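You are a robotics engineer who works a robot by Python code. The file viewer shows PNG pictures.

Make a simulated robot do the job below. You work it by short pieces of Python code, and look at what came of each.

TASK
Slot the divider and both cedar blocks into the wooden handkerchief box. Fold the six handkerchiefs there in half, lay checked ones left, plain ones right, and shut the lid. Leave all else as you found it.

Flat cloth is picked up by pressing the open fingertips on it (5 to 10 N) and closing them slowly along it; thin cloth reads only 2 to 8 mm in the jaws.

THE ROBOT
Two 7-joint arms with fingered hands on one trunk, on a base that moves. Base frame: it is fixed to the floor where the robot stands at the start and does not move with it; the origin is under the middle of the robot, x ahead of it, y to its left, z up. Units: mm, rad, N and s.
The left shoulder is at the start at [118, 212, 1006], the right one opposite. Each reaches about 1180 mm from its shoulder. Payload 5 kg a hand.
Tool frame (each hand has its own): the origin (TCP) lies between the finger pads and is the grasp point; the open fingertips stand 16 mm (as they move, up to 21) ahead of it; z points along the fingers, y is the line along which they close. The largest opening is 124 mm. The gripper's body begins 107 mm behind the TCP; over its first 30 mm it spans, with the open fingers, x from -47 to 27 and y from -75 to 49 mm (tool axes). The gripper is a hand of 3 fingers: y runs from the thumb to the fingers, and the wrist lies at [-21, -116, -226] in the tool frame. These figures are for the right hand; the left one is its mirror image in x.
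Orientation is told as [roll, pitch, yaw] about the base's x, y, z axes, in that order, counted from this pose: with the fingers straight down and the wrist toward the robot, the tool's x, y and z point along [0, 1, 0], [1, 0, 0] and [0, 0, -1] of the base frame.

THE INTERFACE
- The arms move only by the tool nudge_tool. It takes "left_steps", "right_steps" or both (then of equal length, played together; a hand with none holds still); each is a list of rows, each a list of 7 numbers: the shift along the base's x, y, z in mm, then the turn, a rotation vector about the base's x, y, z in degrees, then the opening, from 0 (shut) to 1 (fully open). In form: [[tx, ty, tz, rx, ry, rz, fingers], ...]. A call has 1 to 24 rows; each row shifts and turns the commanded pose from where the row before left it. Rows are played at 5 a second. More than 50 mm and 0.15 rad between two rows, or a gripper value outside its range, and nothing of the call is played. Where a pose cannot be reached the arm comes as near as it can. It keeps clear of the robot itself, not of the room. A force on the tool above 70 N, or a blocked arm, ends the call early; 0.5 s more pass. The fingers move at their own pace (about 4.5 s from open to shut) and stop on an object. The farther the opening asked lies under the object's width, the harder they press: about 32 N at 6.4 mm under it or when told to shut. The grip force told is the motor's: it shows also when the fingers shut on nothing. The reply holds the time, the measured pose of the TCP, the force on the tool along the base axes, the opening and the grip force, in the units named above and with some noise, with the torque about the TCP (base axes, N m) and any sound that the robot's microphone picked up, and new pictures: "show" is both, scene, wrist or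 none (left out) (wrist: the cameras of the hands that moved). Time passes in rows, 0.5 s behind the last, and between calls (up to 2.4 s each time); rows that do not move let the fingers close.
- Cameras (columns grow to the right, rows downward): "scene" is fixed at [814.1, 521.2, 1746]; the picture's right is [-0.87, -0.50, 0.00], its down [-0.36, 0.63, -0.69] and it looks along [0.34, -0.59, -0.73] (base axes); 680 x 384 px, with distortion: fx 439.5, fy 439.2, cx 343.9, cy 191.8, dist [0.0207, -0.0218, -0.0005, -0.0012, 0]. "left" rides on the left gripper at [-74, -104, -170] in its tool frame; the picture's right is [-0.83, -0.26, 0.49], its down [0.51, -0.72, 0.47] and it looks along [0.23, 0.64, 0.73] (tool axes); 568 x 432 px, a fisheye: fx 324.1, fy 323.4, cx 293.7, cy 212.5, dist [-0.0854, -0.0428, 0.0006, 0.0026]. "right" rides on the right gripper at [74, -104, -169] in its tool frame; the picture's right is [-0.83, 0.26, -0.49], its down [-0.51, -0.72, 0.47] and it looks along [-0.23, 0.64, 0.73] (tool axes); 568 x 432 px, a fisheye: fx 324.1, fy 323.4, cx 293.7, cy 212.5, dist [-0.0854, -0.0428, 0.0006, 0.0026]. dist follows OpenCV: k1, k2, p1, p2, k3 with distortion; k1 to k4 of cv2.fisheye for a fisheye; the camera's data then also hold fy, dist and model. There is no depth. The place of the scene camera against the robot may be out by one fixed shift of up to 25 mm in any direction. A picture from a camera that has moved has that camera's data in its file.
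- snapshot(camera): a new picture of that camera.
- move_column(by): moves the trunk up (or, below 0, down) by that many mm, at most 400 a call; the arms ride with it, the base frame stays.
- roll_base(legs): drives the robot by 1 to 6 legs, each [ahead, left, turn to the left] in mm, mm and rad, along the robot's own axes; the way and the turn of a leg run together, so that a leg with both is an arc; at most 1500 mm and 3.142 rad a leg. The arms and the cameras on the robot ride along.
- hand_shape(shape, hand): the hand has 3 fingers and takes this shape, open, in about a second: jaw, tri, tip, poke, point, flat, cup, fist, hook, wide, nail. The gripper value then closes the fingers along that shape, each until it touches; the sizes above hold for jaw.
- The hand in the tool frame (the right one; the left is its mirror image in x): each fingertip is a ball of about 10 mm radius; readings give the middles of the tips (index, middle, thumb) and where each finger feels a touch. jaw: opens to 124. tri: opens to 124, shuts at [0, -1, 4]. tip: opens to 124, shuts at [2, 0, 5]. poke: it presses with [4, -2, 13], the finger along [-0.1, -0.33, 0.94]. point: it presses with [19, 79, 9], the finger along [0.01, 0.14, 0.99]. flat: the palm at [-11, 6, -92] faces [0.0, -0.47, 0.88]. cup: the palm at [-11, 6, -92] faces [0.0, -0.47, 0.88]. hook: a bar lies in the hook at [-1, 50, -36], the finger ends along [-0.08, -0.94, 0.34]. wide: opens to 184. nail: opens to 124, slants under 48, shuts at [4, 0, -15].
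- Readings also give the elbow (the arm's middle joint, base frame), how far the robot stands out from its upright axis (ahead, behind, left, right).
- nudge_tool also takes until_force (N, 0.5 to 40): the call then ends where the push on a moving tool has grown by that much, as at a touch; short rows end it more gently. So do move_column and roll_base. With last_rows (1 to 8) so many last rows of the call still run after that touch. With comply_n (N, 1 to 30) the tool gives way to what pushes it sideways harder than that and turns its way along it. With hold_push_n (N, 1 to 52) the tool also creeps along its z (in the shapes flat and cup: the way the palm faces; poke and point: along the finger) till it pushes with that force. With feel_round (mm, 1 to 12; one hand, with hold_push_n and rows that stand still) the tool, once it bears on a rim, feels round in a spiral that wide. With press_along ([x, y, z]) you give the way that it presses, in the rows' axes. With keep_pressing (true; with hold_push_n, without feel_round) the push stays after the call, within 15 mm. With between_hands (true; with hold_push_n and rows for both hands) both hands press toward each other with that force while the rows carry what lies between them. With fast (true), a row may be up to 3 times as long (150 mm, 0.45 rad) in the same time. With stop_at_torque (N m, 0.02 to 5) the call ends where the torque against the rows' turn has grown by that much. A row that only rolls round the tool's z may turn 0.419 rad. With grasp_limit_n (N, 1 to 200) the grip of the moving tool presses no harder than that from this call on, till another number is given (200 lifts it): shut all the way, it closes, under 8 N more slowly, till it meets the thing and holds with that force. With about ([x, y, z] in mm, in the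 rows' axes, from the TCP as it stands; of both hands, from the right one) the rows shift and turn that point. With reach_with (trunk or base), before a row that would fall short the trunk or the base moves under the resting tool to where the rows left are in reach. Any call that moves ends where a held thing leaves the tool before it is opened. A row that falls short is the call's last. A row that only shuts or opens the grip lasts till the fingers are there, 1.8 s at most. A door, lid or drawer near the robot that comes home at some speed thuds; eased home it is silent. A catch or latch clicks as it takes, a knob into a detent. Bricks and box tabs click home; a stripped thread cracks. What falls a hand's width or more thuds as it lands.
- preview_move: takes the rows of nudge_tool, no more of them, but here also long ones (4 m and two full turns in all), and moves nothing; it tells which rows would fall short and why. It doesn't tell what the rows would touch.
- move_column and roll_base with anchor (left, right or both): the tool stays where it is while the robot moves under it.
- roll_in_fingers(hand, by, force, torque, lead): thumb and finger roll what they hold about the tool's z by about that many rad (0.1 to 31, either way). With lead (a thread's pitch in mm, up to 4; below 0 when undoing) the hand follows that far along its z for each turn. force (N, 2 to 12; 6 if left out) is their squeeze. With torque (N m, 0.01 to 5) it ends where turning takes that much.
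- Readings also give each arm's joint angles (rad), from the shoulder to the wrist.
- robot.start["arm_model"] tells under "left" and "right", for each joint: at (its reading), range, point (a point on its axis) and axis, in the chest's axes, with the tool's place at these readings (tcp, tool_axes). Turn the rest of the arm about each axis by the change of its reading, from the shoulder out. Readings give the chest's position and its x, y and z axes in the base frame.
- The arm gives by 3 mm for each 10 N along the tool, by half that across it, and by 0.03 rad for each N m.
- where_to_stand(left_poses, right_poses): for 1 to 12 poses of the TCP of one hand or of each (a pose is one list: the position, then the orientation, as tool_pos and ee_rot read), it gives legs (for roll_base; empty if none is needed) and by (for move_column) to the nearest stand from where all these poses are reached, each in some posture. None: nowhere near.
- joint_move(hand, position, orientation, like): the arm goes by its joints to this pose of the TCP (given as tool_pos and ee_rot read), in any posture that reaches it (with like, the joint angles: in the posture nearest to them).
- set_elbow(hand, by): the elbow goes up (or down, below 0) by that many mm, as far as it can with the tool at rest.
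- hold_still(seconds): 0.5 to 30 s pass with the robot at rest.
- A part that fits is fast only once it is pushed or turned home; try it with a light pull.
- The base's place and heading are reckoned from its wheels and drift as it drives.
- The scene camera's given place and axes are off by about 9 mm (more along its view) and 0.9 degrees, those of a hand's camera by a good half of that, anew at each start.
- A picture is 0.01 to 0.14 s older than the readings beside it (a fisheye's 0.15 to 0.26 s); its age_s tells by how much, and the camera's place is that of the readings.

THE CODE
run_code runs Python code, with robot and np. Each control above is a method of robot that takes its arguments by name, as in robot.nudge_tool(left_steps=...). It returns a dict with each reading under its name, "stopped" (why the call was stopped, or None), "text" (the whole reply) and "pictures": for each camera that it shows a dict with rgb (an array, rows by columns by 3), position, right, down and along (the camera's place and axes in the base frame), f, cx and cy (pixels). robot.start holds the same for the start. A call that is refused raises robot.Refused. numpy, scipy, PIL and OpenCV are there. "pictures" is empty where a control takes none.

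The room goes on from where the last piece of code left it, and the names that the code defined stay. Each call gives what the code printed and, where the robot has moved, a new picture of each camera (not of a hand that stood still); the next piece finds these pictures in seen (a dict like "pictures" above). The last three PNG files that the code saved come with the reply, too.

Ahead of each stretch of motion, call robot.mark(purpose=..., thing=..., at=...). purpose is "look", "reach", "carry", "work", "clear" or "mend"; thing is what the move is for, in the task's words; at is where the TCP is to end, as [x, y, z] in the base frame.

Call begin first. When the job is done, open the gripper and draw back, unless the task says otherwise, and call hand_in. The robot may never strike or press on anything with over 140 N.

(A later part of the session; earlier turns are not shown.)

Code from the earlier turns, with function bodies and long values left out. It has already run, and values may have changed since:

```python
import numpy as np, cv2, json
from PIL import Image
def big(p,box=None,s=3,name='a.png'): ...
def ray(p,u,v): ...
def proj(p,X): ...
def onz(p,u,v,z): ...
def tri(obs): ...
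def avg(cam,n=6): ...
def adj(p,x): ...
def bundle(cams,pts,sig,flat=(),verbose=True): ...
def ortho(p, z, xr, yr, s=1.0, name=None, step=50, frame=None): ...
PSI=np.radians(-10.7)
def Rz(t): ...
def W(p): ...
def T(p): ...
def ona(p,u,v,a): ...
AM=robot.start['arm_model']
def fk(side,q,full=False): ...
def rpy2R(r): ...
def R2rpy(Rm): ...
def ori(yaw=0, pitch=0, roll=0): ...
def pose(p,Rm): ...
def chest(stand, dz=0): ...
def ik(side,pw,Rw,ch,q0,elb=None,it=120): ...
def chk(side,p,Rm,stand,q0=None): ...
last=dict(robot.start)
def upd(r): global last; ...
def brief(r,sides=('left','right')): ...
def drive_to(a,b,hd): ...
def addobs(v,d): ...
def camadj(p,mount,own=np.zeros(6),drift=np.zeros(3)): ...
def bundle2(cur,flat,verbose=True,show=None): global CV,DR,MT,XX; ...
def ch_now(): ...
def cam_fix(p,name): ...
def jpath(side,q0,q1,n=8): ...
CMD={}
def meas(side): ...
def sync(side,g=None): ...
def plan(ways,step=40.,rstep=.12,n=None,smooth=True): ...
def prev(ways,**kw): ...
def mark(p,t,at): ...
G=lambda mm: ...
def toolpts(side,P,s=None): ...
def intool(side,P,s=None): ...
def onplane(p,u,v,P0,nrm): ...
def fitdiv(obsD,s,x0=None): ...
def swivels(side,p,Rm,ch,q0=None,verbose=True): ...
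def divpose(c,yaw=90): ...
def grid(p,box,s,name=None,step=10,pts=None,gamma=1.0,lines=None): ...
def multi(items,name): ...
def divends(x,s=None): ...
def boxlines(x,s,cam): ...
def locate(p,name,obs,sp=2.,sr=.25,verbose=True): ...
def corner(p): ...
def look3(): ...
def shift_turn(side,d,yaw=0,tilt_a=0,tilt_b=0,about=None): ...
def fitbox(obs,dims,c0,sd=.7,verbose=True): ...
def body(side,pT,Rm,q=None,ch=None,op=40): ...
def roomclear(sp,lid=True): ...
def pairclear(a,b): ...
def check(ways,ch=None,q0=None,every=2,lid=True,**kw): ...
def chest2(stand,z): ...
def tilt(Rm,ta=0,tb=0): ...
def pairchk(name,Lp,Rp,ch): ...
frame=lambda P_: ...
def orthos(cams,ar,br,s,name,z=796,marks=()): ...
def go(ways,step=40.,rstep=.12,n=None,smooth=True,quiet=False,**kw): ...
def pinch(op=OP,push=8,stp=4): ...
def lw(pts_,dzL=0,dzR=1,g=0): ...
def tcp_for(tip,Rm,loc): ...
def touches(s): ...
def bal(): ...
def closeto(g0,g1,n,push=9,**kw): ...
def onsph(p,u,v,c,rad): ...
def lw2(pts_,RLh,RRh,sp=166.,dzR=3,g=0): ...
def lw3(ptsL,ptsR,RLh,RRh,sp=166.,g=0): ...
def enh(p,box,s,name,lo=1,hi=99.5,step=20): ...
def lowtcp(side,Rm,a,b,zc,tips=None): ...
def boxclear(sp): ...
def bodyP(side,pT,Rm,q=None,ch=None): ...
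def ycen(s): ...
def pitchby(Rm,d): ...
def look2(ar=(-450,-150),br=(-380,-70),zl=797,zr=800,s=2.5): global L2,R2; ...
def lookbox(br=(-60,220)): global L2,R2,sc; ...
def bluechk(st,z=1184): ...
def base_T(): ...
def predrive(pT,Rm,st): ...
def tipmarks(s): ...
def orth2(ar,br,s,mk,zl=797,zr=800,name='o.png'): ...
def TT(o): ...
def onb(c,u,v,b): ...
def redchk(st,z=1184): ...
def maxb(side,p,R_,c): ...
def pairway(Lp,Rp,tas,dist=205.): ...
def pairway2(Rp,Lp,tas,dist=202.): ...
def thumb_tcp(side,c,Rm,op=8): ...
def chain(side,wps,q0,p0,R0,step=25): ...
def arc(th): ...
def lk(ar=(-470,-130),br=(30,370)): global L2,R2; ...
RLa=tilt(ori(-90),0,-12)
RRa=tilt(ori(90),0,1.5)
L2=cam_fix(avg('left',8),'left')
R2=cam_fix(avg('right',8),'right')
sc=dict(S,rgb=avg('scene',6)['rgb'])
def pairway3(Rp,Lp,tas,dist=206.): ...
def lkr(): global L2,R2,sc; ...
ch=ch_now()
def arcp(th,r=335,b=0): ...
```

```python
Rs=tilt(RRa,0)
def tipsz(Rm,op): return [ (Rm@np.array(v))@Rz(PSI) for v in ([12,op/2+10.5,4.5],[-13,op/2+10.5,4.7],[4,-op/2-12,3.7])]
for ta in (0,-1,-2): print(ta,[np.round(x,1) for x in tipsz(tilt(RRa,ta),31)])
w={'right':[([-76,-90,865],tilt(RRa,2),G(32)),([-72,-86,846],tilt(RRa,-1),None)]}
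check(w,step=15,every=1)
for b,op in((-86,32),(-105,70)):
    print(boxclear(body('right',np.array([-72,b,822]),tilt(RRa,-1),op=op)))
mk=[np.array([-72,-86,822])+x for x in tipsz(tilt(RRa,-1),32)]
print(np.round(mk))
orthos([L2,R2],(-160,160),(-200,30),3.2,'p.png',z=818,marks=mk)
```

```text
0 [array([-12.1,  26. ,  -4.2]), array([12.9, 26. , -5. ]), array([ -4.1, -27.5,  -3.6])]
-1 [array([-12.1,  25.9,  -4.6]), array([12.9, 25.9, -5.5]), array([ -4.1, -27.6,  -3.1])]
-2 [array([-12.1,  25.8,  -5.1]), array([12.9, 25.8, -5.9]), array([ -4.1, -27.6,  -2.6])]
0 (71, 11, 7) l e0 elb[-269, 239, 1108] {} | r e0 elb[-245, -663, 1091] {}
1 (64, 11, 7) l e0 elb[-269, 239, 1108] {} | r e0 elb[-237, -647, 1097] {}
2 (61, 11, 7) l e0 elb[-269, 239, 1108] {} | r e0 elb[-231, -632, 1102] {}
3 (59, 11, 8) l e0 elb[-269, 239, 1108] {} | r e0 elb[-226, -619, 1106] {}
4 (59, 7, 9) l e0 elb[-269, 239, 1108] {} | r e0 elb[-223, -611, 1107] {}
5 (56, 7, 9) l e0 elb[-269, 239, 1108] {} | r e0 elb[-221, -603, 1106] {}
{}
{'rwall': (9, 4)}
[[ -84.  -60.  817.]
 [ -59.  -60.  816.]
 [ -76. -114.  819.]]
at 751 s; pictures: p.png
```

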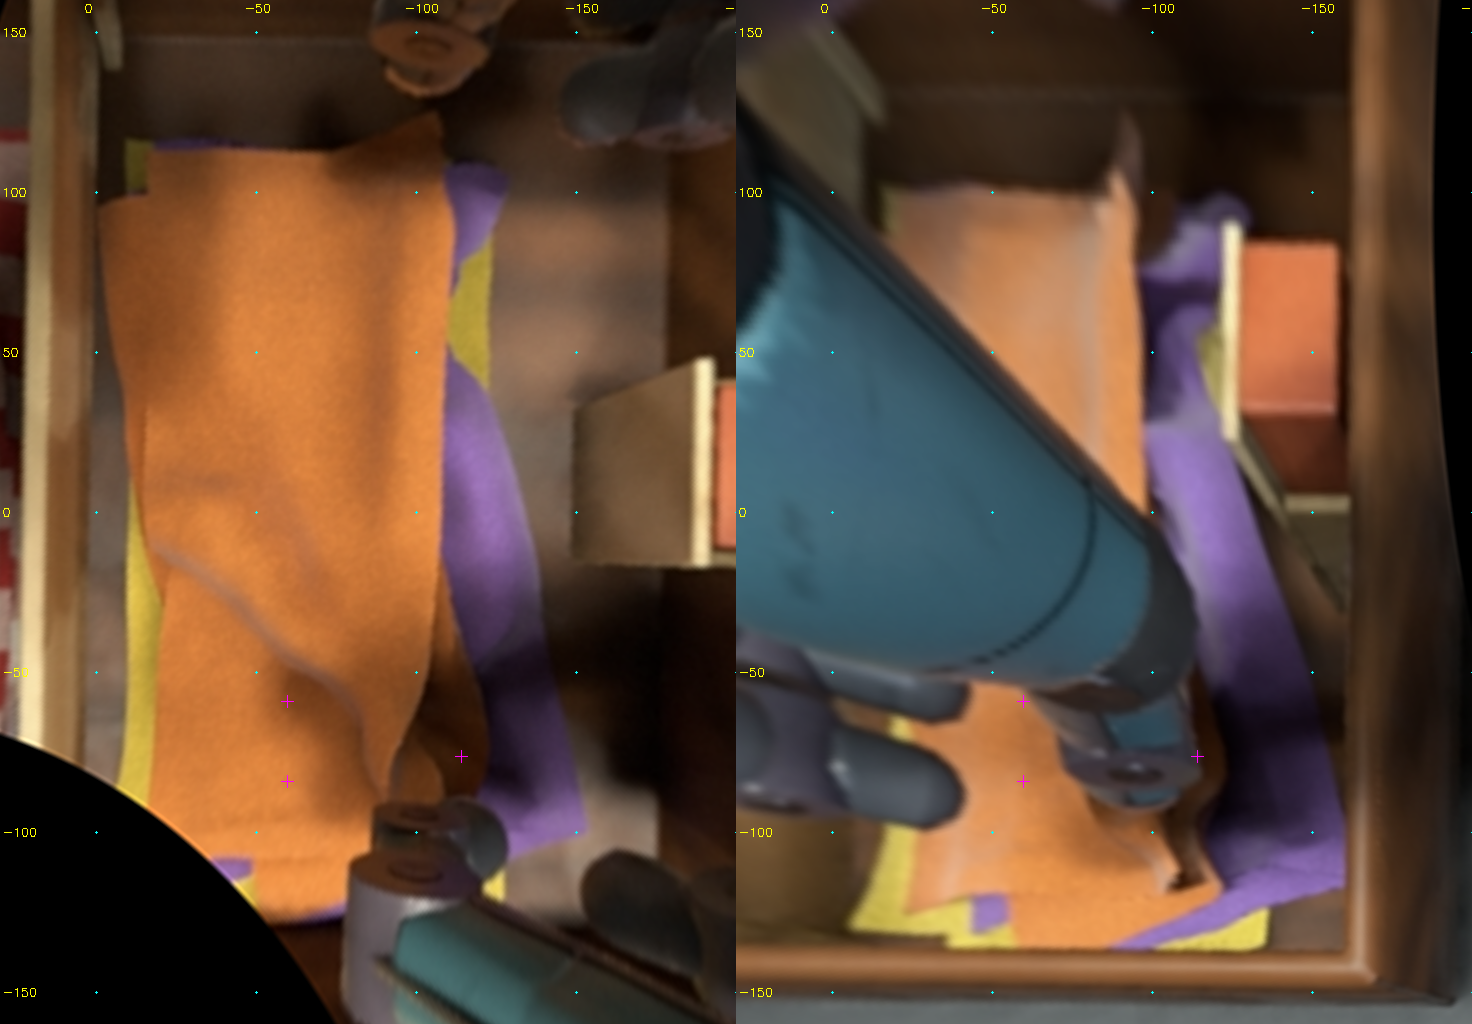

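```python
Rs=tilt(RRa,1)
mark('work','orange plain handkerchief (smooth the pleat)',[-72,-81,822])
r=go({'right':[([-78,-88,868],tilt(RRa,3),G(30)),([-72,-81,842],Rs,None)]},step=15)
r=go({'right':[([-72,-81,815],None,None)]},step=4,until_force=3.5)
bal()
lkr()
orthos([L2,R2],(-160,160),(-200,30),3.2,'p.png',z=808,marks=tipmarks('right'))
```

```text
t 752.5 stopped: None
  r T [-72.6 -80.3 840.9] rpy [ 1.7 -1.5 90.2] F [ 0.5 -0.6  0.9] open 29.0 grip 0.0 elb [-224. -605. 1093.] q [1.95, 0.26, -1.58, 1.57, 1.7, -0.9, -0.44]
   | right joints allow a turn about the tool's z of: [2.618, -0.524]
t 754.2 stopped: stopped in row 6 (right hand): the force on the tool changed by as much as was asked; the commanded pose now lies on the row's line, as far along as the tool got
  r T [-72.8 -80.7 826.4] rpy [ 1.7 -1.5 90.2] F [ 0.5 -0.7  2. ] open 29.3 grip 0.0 elb [-226. -605. 1083.] q [1.93, 0.26, -1.59, 1.57, 1.69, -0.89, -0.45]
   | right joints allow a turn about the tool's z of: [2.793, -0.524]
   | stopped in row 6 (right hand): the force on the tool changed by as much as was asked; the commanded pose now lies on the row's line, as far along as the tool got
left F [ 0.1  0.1 -0.6] load centre y nan [False, False, False] open 20.6  [[-9.0, 19.5, 3.7], [15.0, 20.2, 4.4], [-0.3, -21.4, 3.7]]
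right F [-0.5 -0.7 -2. ] load centre y 7 [False, False, False] open 29.3  [[8.4, 24.9, 5.8], [-16.2, 24.0, 5.1], [-0.2, -26.2, 2.8]]
at 754 s; pictures: scene, right, m.png, o.png, p.png
```

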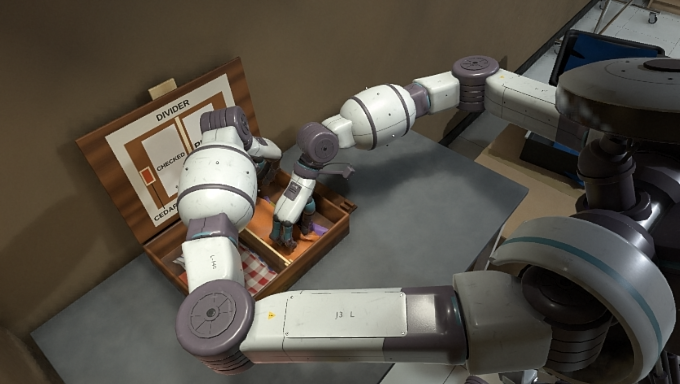

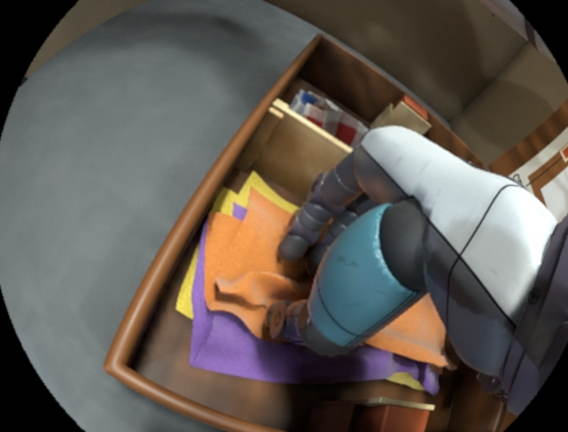

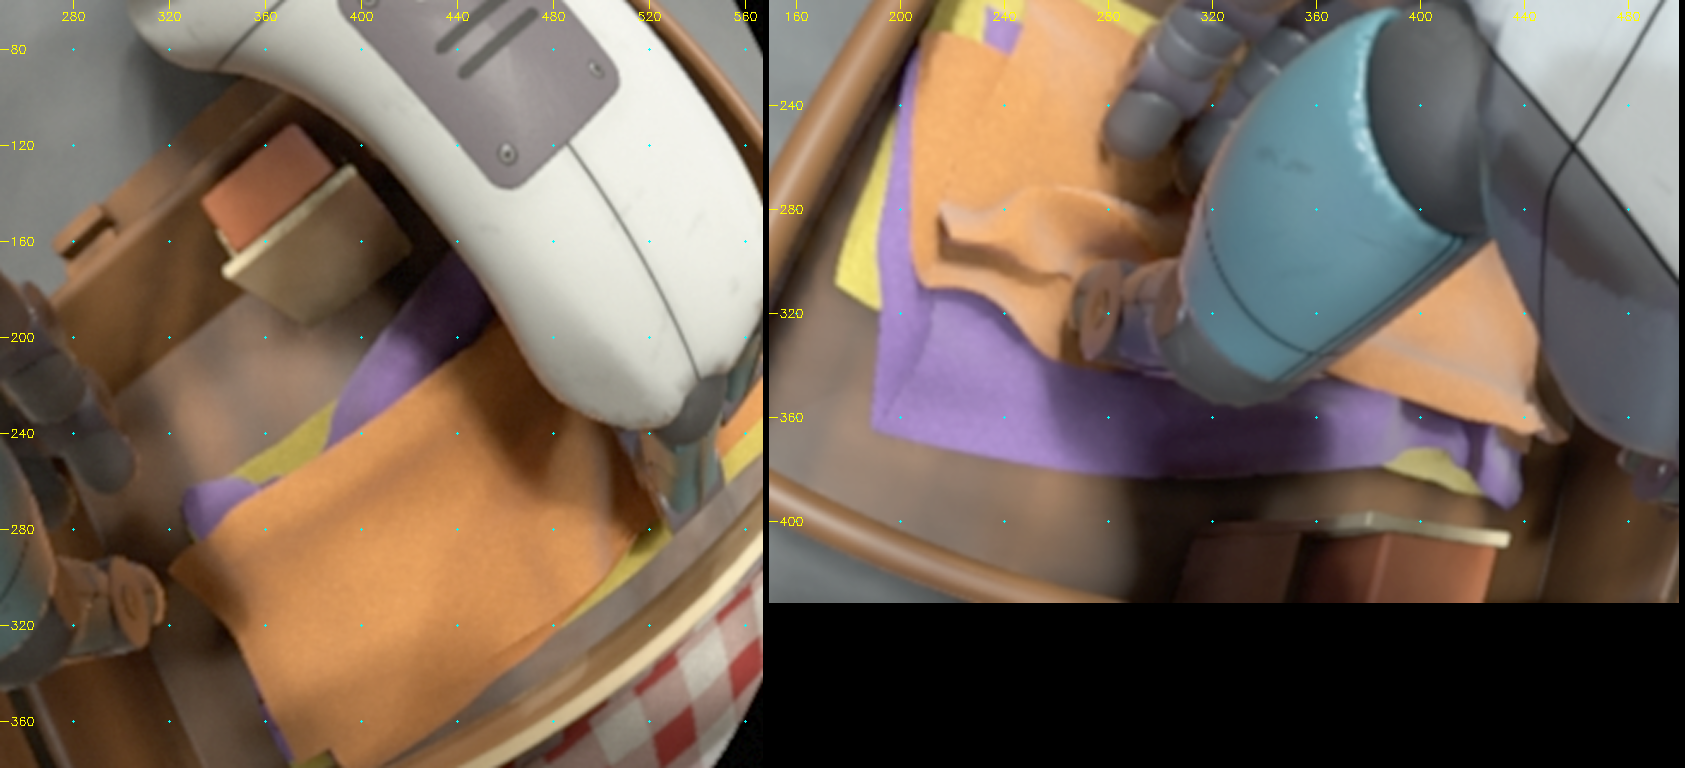

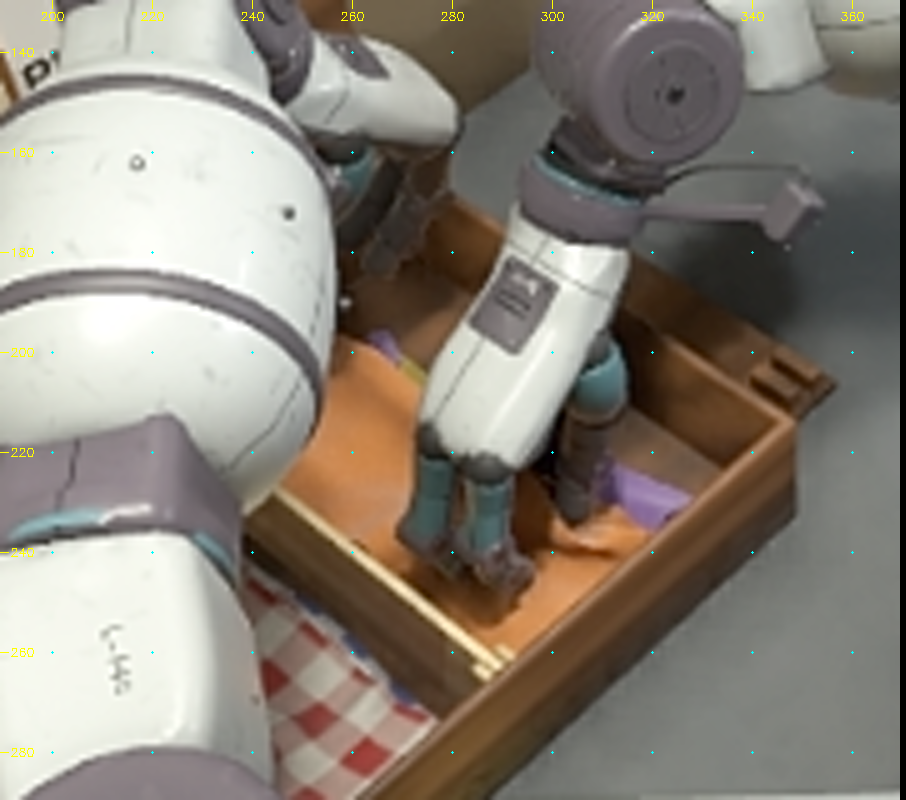

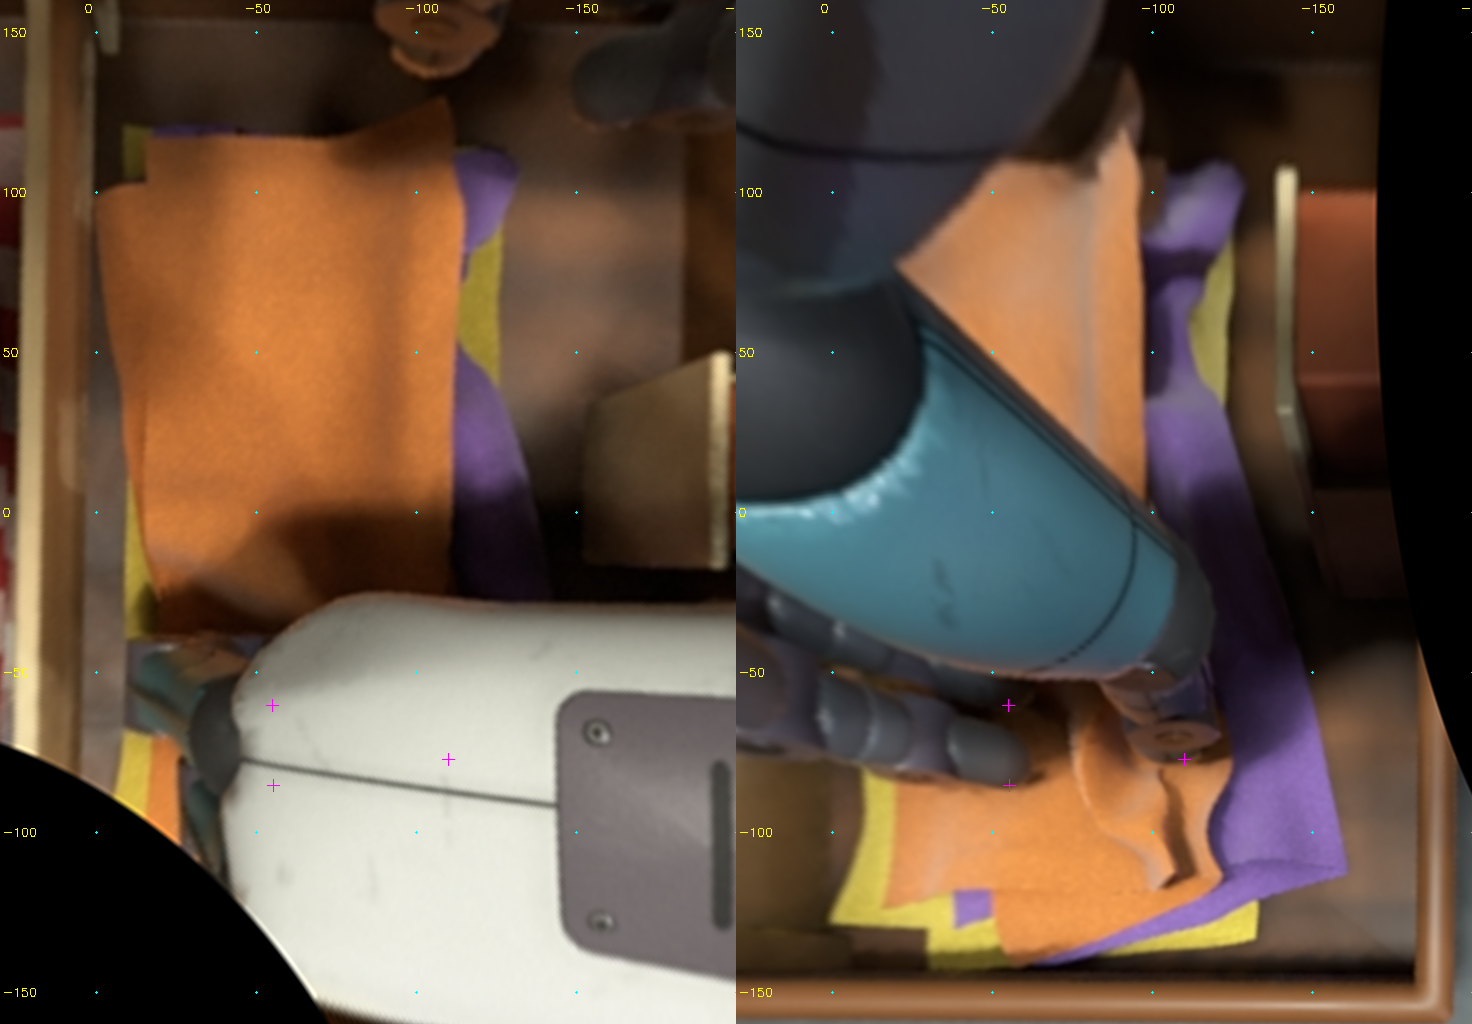

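```python
multi([(R2,(170,160,330,360),5.5,dict(step=20,gamma=.85)),(sc,(275,215,330,265),14,dict(step=10,gamma=.8))],'m.png')
for nm,c,u,v in [('A',R2,248,191),('B',R2,209,213),('hook top',R2,215,279),('crest',R2,255,272),('crest2',R2,280,277),('base',R2,217,293),('base2',R2,262,306)]:
    print(nm,[np.round(T(onz(c,u,v,z))) .tolist() for z in (805,812,820,830)])
```

```text
A [[-124.0, -19.0, 805.0], [-124.0, -25.0, 812.0], [-125.0, -32.0, 820.0], [-126.0, -41.0, 830.0]]
B [[-142.0, -56.0, 805.0], [-142.0, -61.0, 812.0], [-141.0, -66.0, 820.0], [-141.0, -73.0, 830.0]]
hook top [[-118.0, -100.0, 805.0], [-119.0, -103.0, 812.0], [-119.0, -107.0, 820.0], [-121.0, -111.0, 830.0]]
crest [[-95.0, -81.0, 805.0], [-96.0, -85.0, 812.0], [-98.0, -89.0, 820.0], [-100.0, -95.0, 830.0]]
crest2 [[-76.0, -75.0, 805.0], [-79.0, -79.0, 812.0], [-81.0, -84.0, 820.0], [-84.0, -90.0, 830.0]]
base [[-113.0, -108.0, 805.0], [-114.0, -111.0, 812.0], [-115.0, -114.0, 820.0], [-116.0, -118.0, 830.0]]
base2 [[-82.0, -102.0, 805.0], [-84.0, -105.0, 812.0], [-86.0, -109.0, 820.0], [-89.0, -113.0, 830.0]]
at 754 s; pictures: m.png
```

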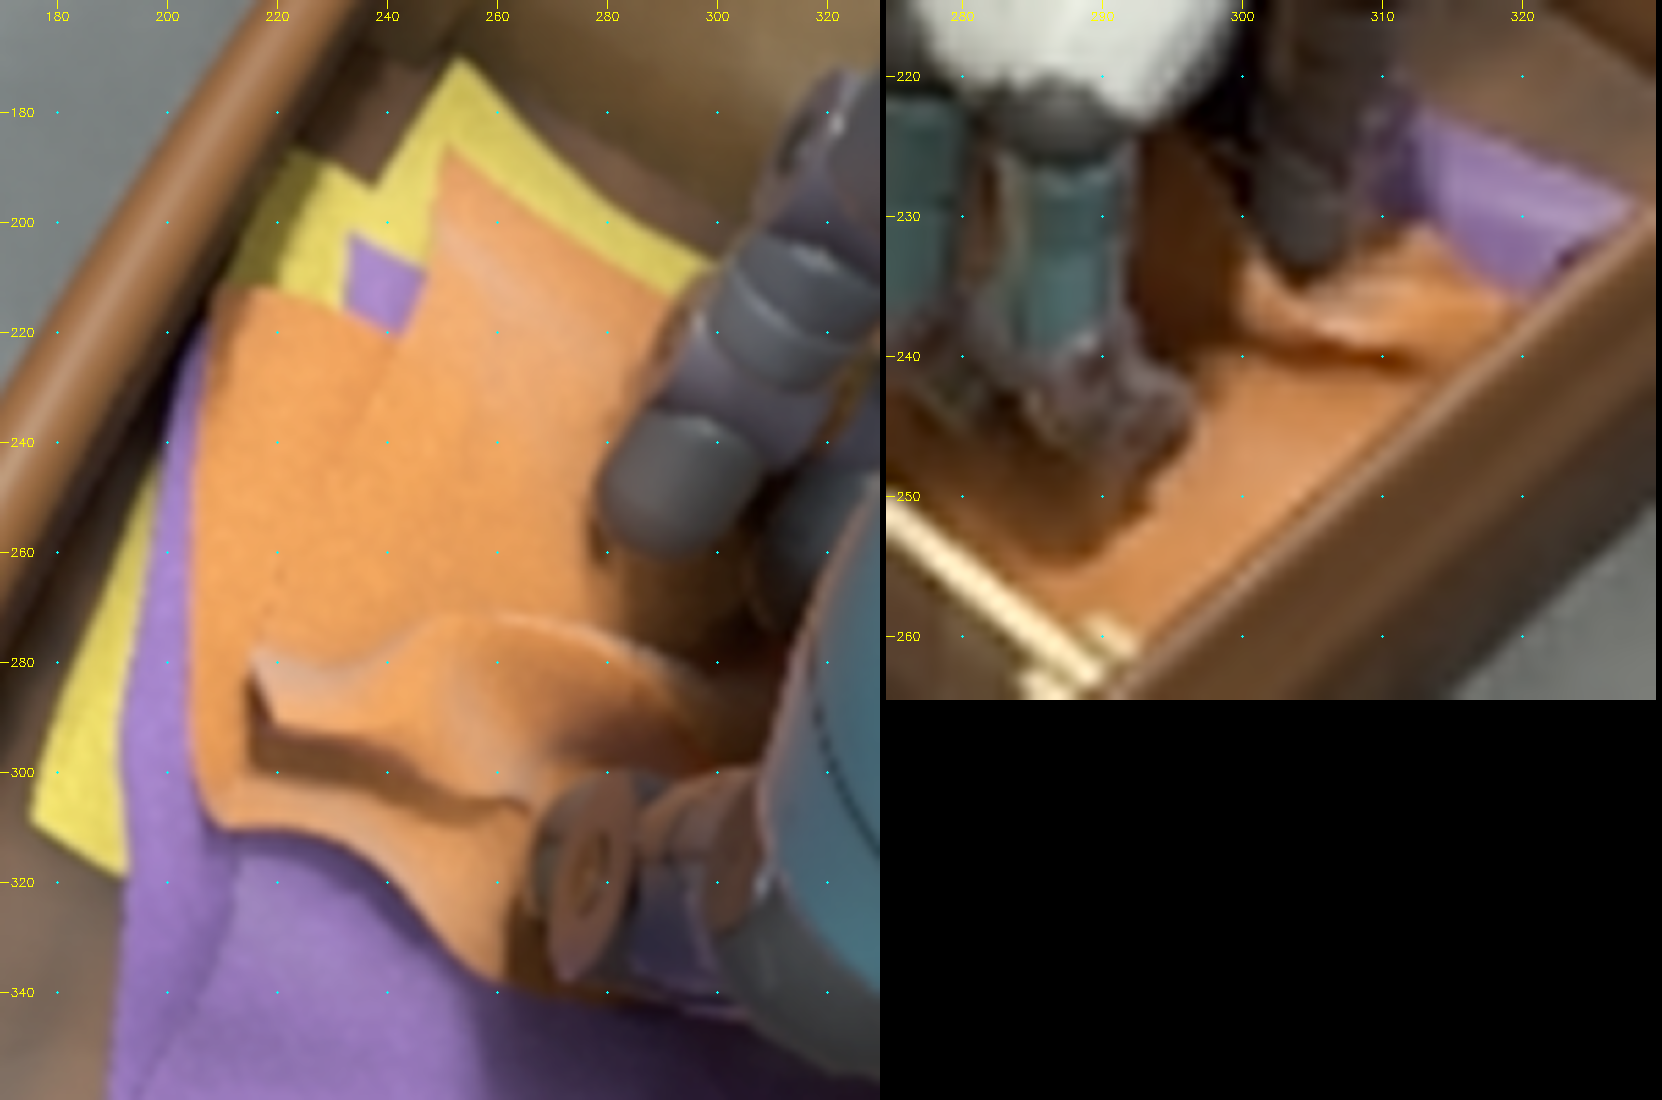

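```python
ims=[]
for z in (812,822,832):
    orthos([sc,R2],(-150,-40),(-150,-30),5,'t.png',z=z)
    ims.append(np.array(Image.open('t.png')))
Image.fromarray(np.vstack(ims)).save('p.png')
print(TT([(sc,312.5,230.5),(R2,258,338)]), TT([(sc,328,229.5),(R2,190,364)]))
```

```text
(array([ -79., -125.,  807.]), [1.0, 1.0]) (array([-109., -158.,  802.]), [2.8, 2.8])
at 754 s; pictures: t.png, p.png
```

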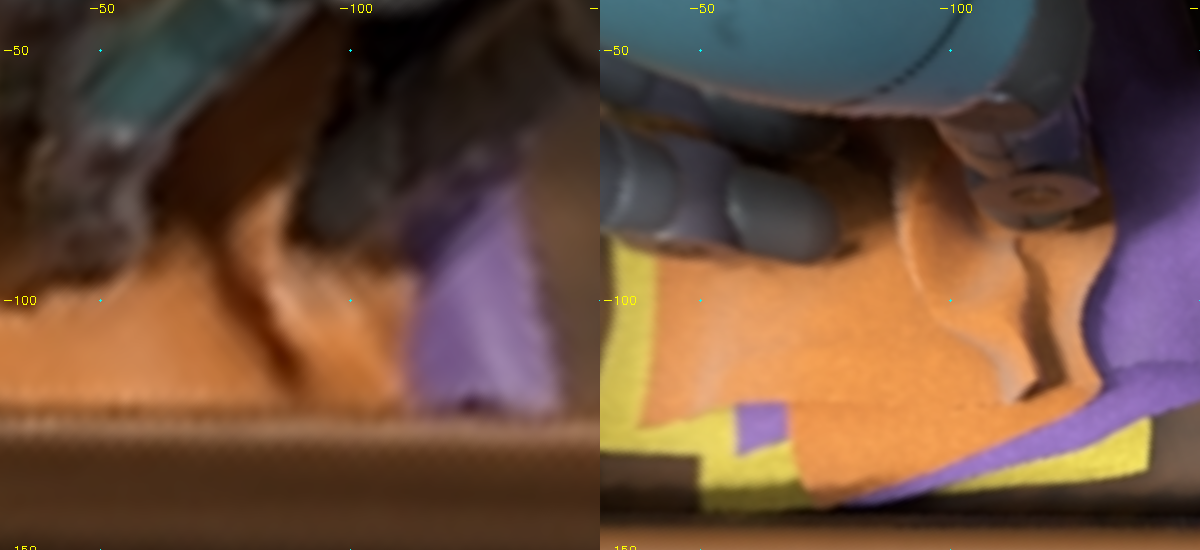

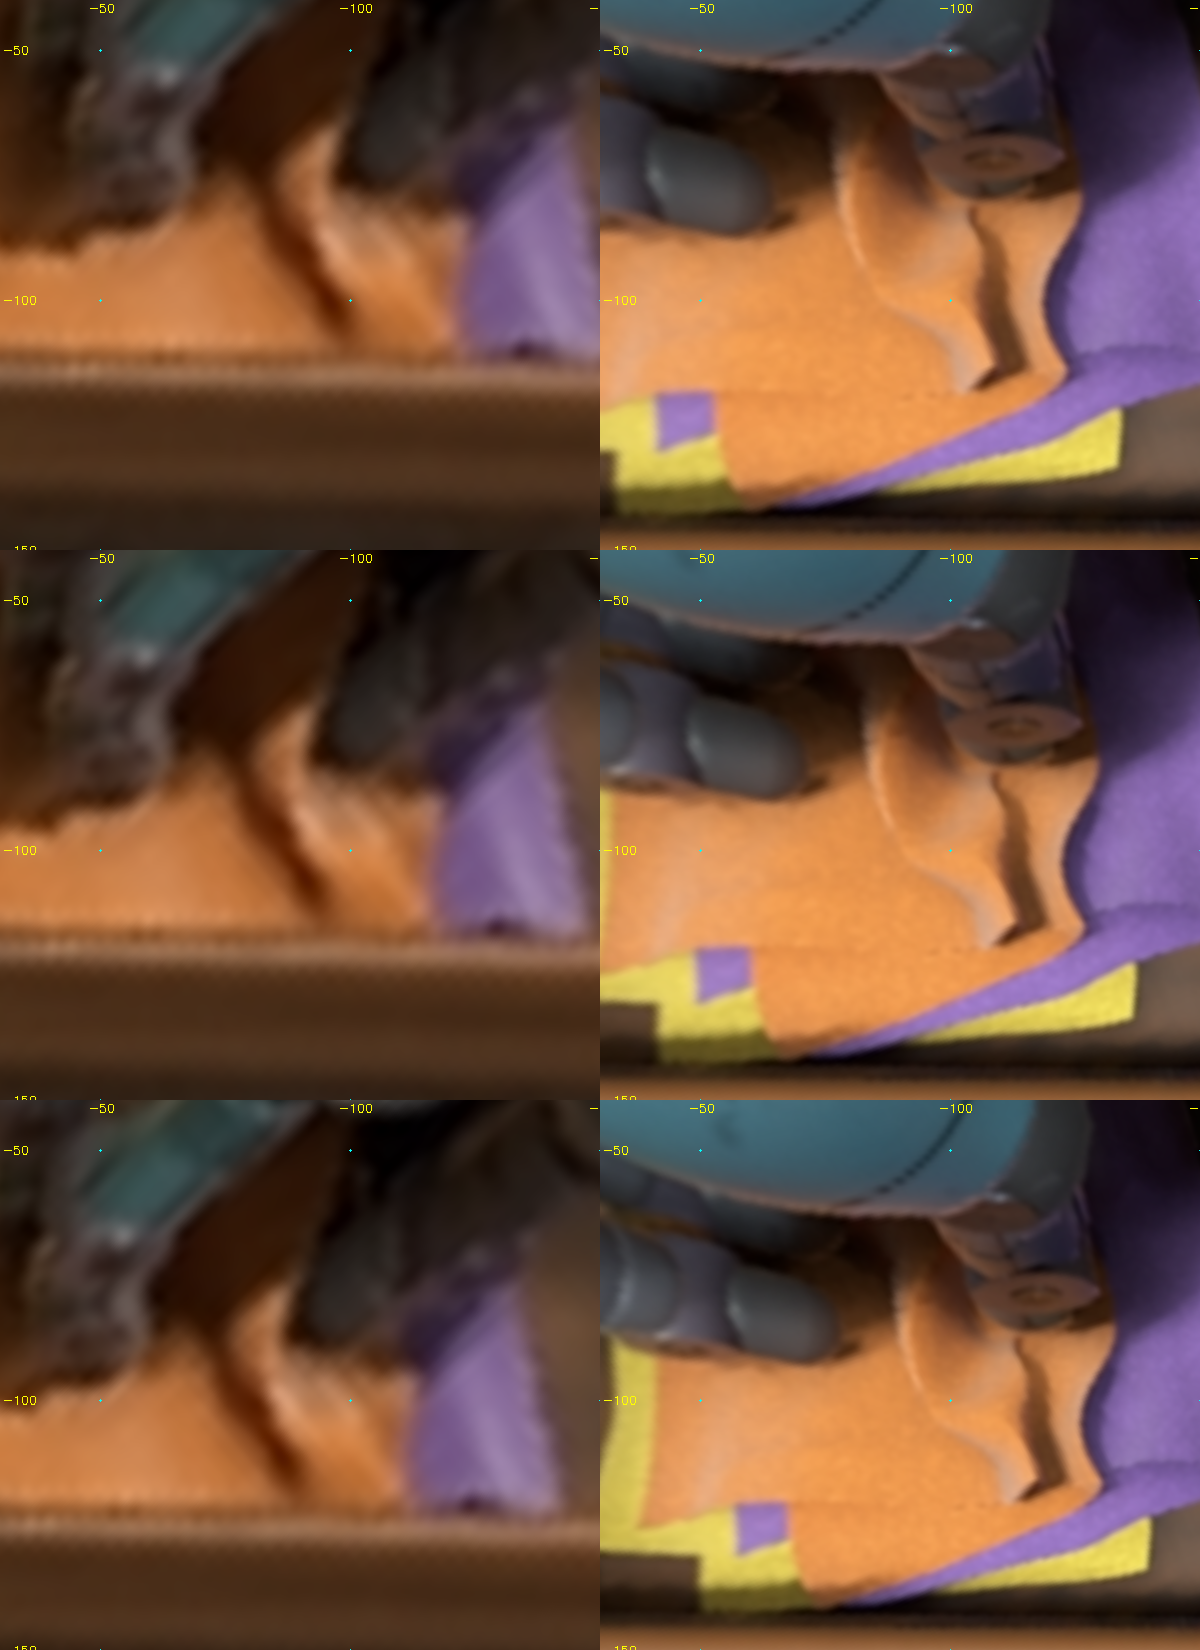

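```python
print(T(CMD['right'][0]),CMD['right'][2]*124)
mark('reach','orange plain handkerchief (its pleat)',[-73,-88,829])
r=go({'right':[([-72.5,-81.5,829.3],None,G(29)),([-73,-85,829.3],None,G(16)),([-73,-88,829.3],None,0),(None,None,0)]},n=[1,3,4,2])
bal()
lkr()
orthos([L2,R2],(-160,160),(-200,30),3.2,'p.png',z=806,marks=tipmarks('right'))
```

```text
[-72.8 -80.7 826.4] 30.0
t 756.5 stopped: None
  r T [-72.7 -87.6 828.9] rpy [ 1.7 -1.6 90.2] F [ 0.6 -0.7  0.6] open 8.5 grip 7.6 elb [-228. -612. 1084.] q [1.93, 0.27, -1.58, 1.58, 1.69, -0.9, -0.46]
   | left_mean force: [-0.2, -0.18, 0.48]
   | right_mean force: [0.61, -0.62, 0.69]
   | right joints allow a turn about the tool's z of: [2.793, -0.524]
left F [ 0.1  0.1 -0.5] load centre y nan [False, False, False] open 20.6  [[-9.0, 19.5, 3.7], [15.0, 20.2, 4.4], [-0.3, -21.4, 3.7]]
right F [-0.6 -0.7 -0.6] load centre y nan [False, False, False] open 8.5  [[8.5, 11.1, 4.7], [-15.8, 9.7, 2.6], [0.9, -8.3, 1.9]]
at 757 s; pictures: scene, right, m.png, o.png, p.png
```

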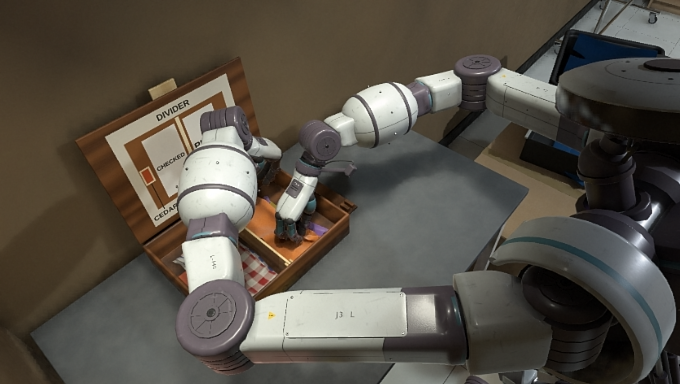

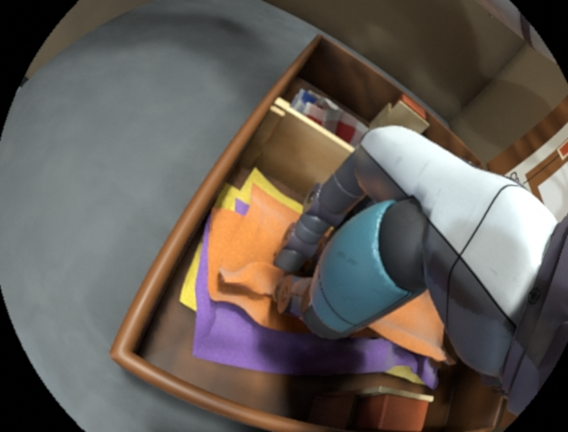

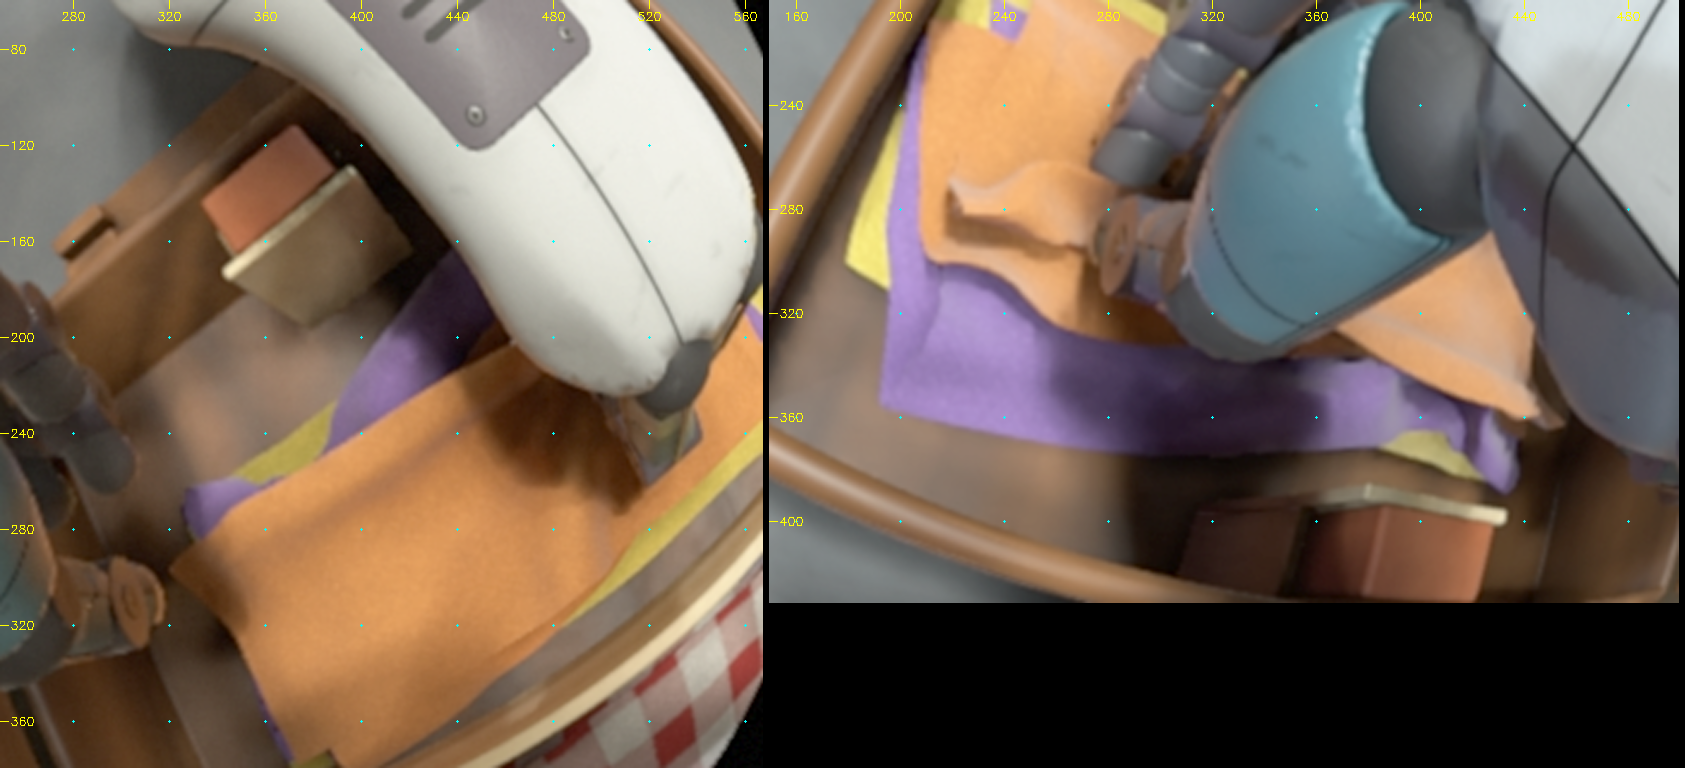

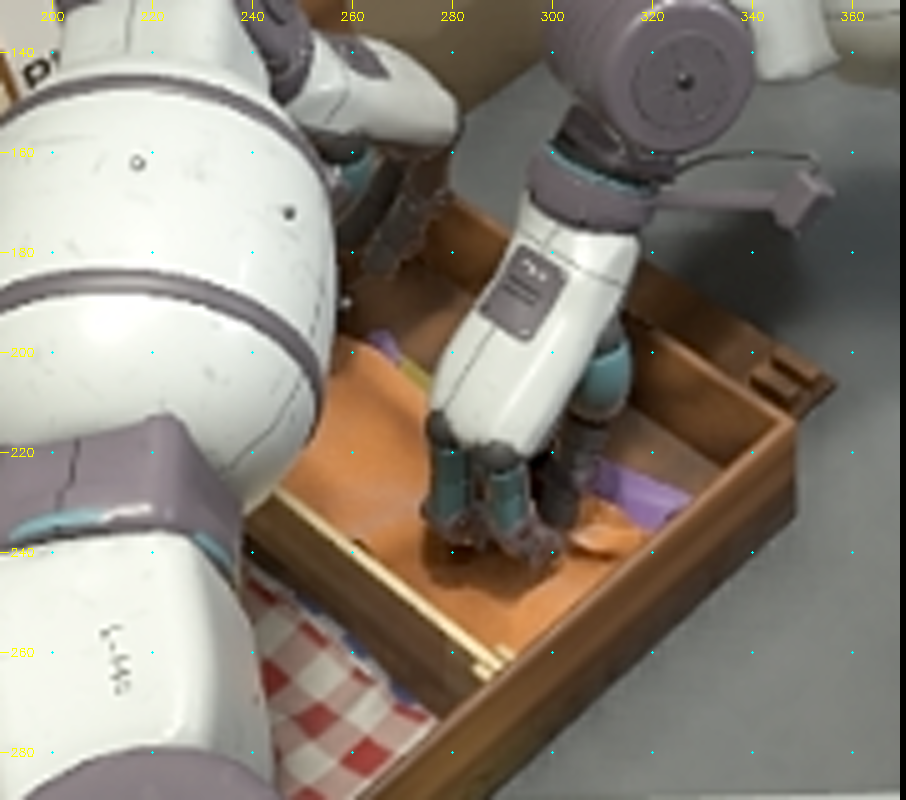

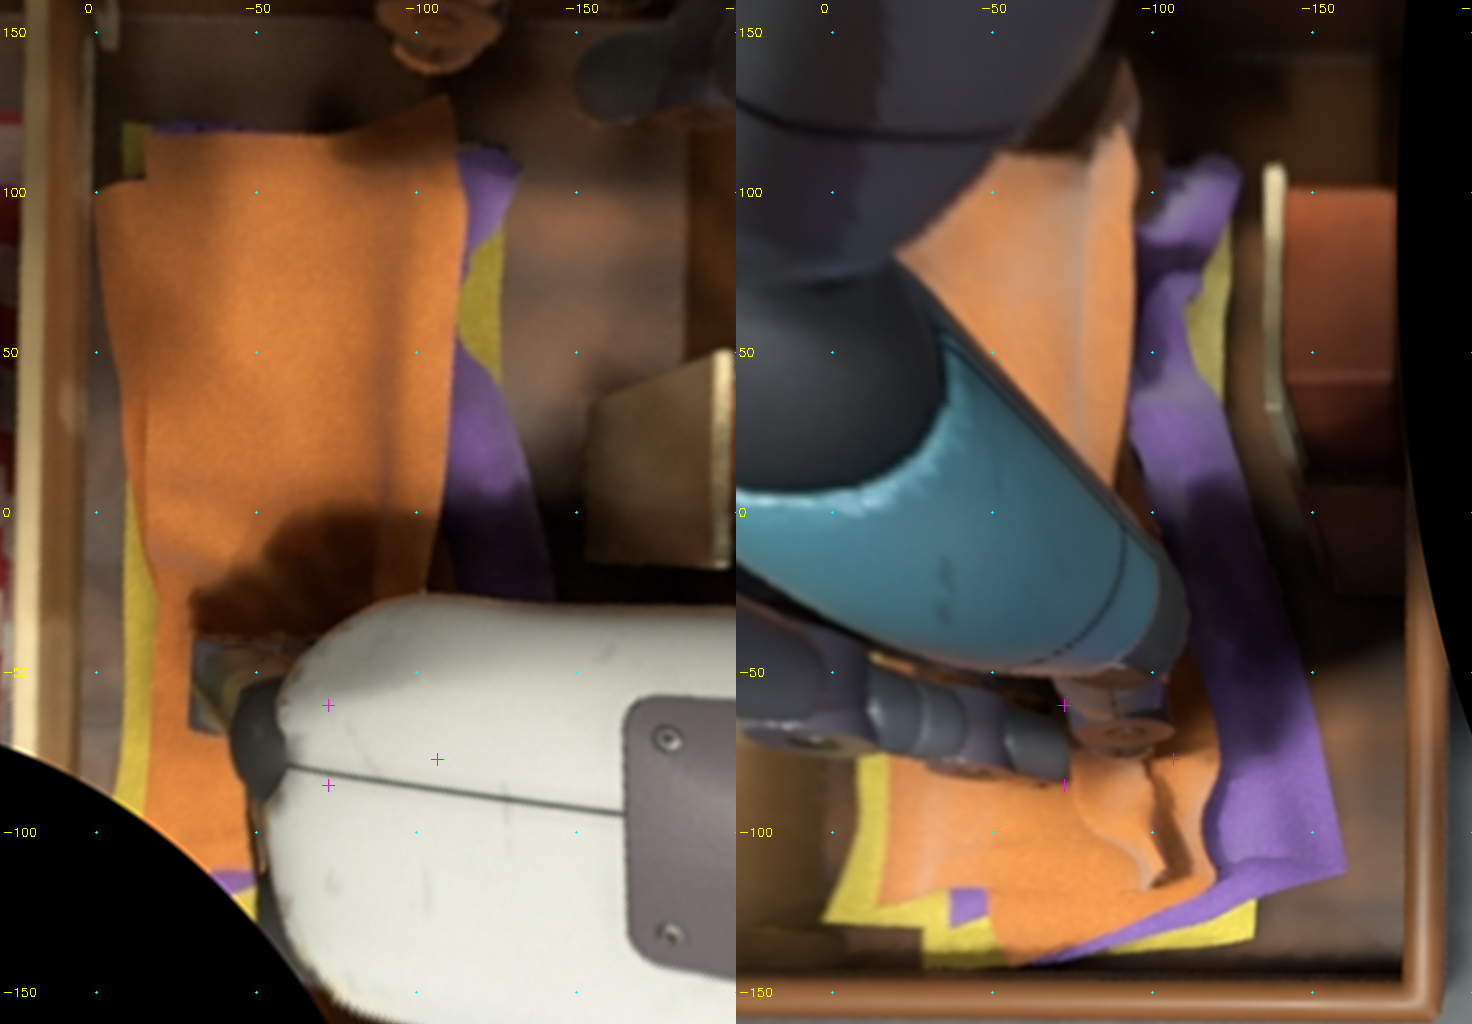

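```python
mark('work','orange plain handkerchief (even up the fold)',[-84,-116,835])
r=go({'right':[([-75,-94,834],None,0),([-84,-116,835],None,0)]},step=5)
bal()
lkr()
orthos([L2,R2],(-160,160),(-200,30),3.2,'p.png',z=806)
```

```text
t 758.6 stopped: None
  r T [ -83.  -116.3  834.6] rpy [ 1.9 -1.3 90.1] F [ 1.3 -0.5  1. ] open 7.3 grip 7.8 elb [-236. -640. 1090.] q [1.94, 0.33, -1.58, 1.64, 1.7, -0.9, -0.45]
   | right joints allow a turn about the tool's z of: [2.967, -0.873]
left F [ 0.1  0.2 -0.3] load centre y nan [False, False, False] open 20.6  [[-9.0, 19.5, 3.7], [15.0, 20.2, 4.4], [-0.3, -21.4, 3.7]]
right F [-1.3 -0.4 -1.1] load centre y -15 [False, False, False] open 7.3  [[8.5, 11.1, 4.7], [-15.7, 10.5, 4.2], [0.9, -8.3, 1.9]]
at 759 s; pictures: scene, right, m.png, o.png, p.png
```

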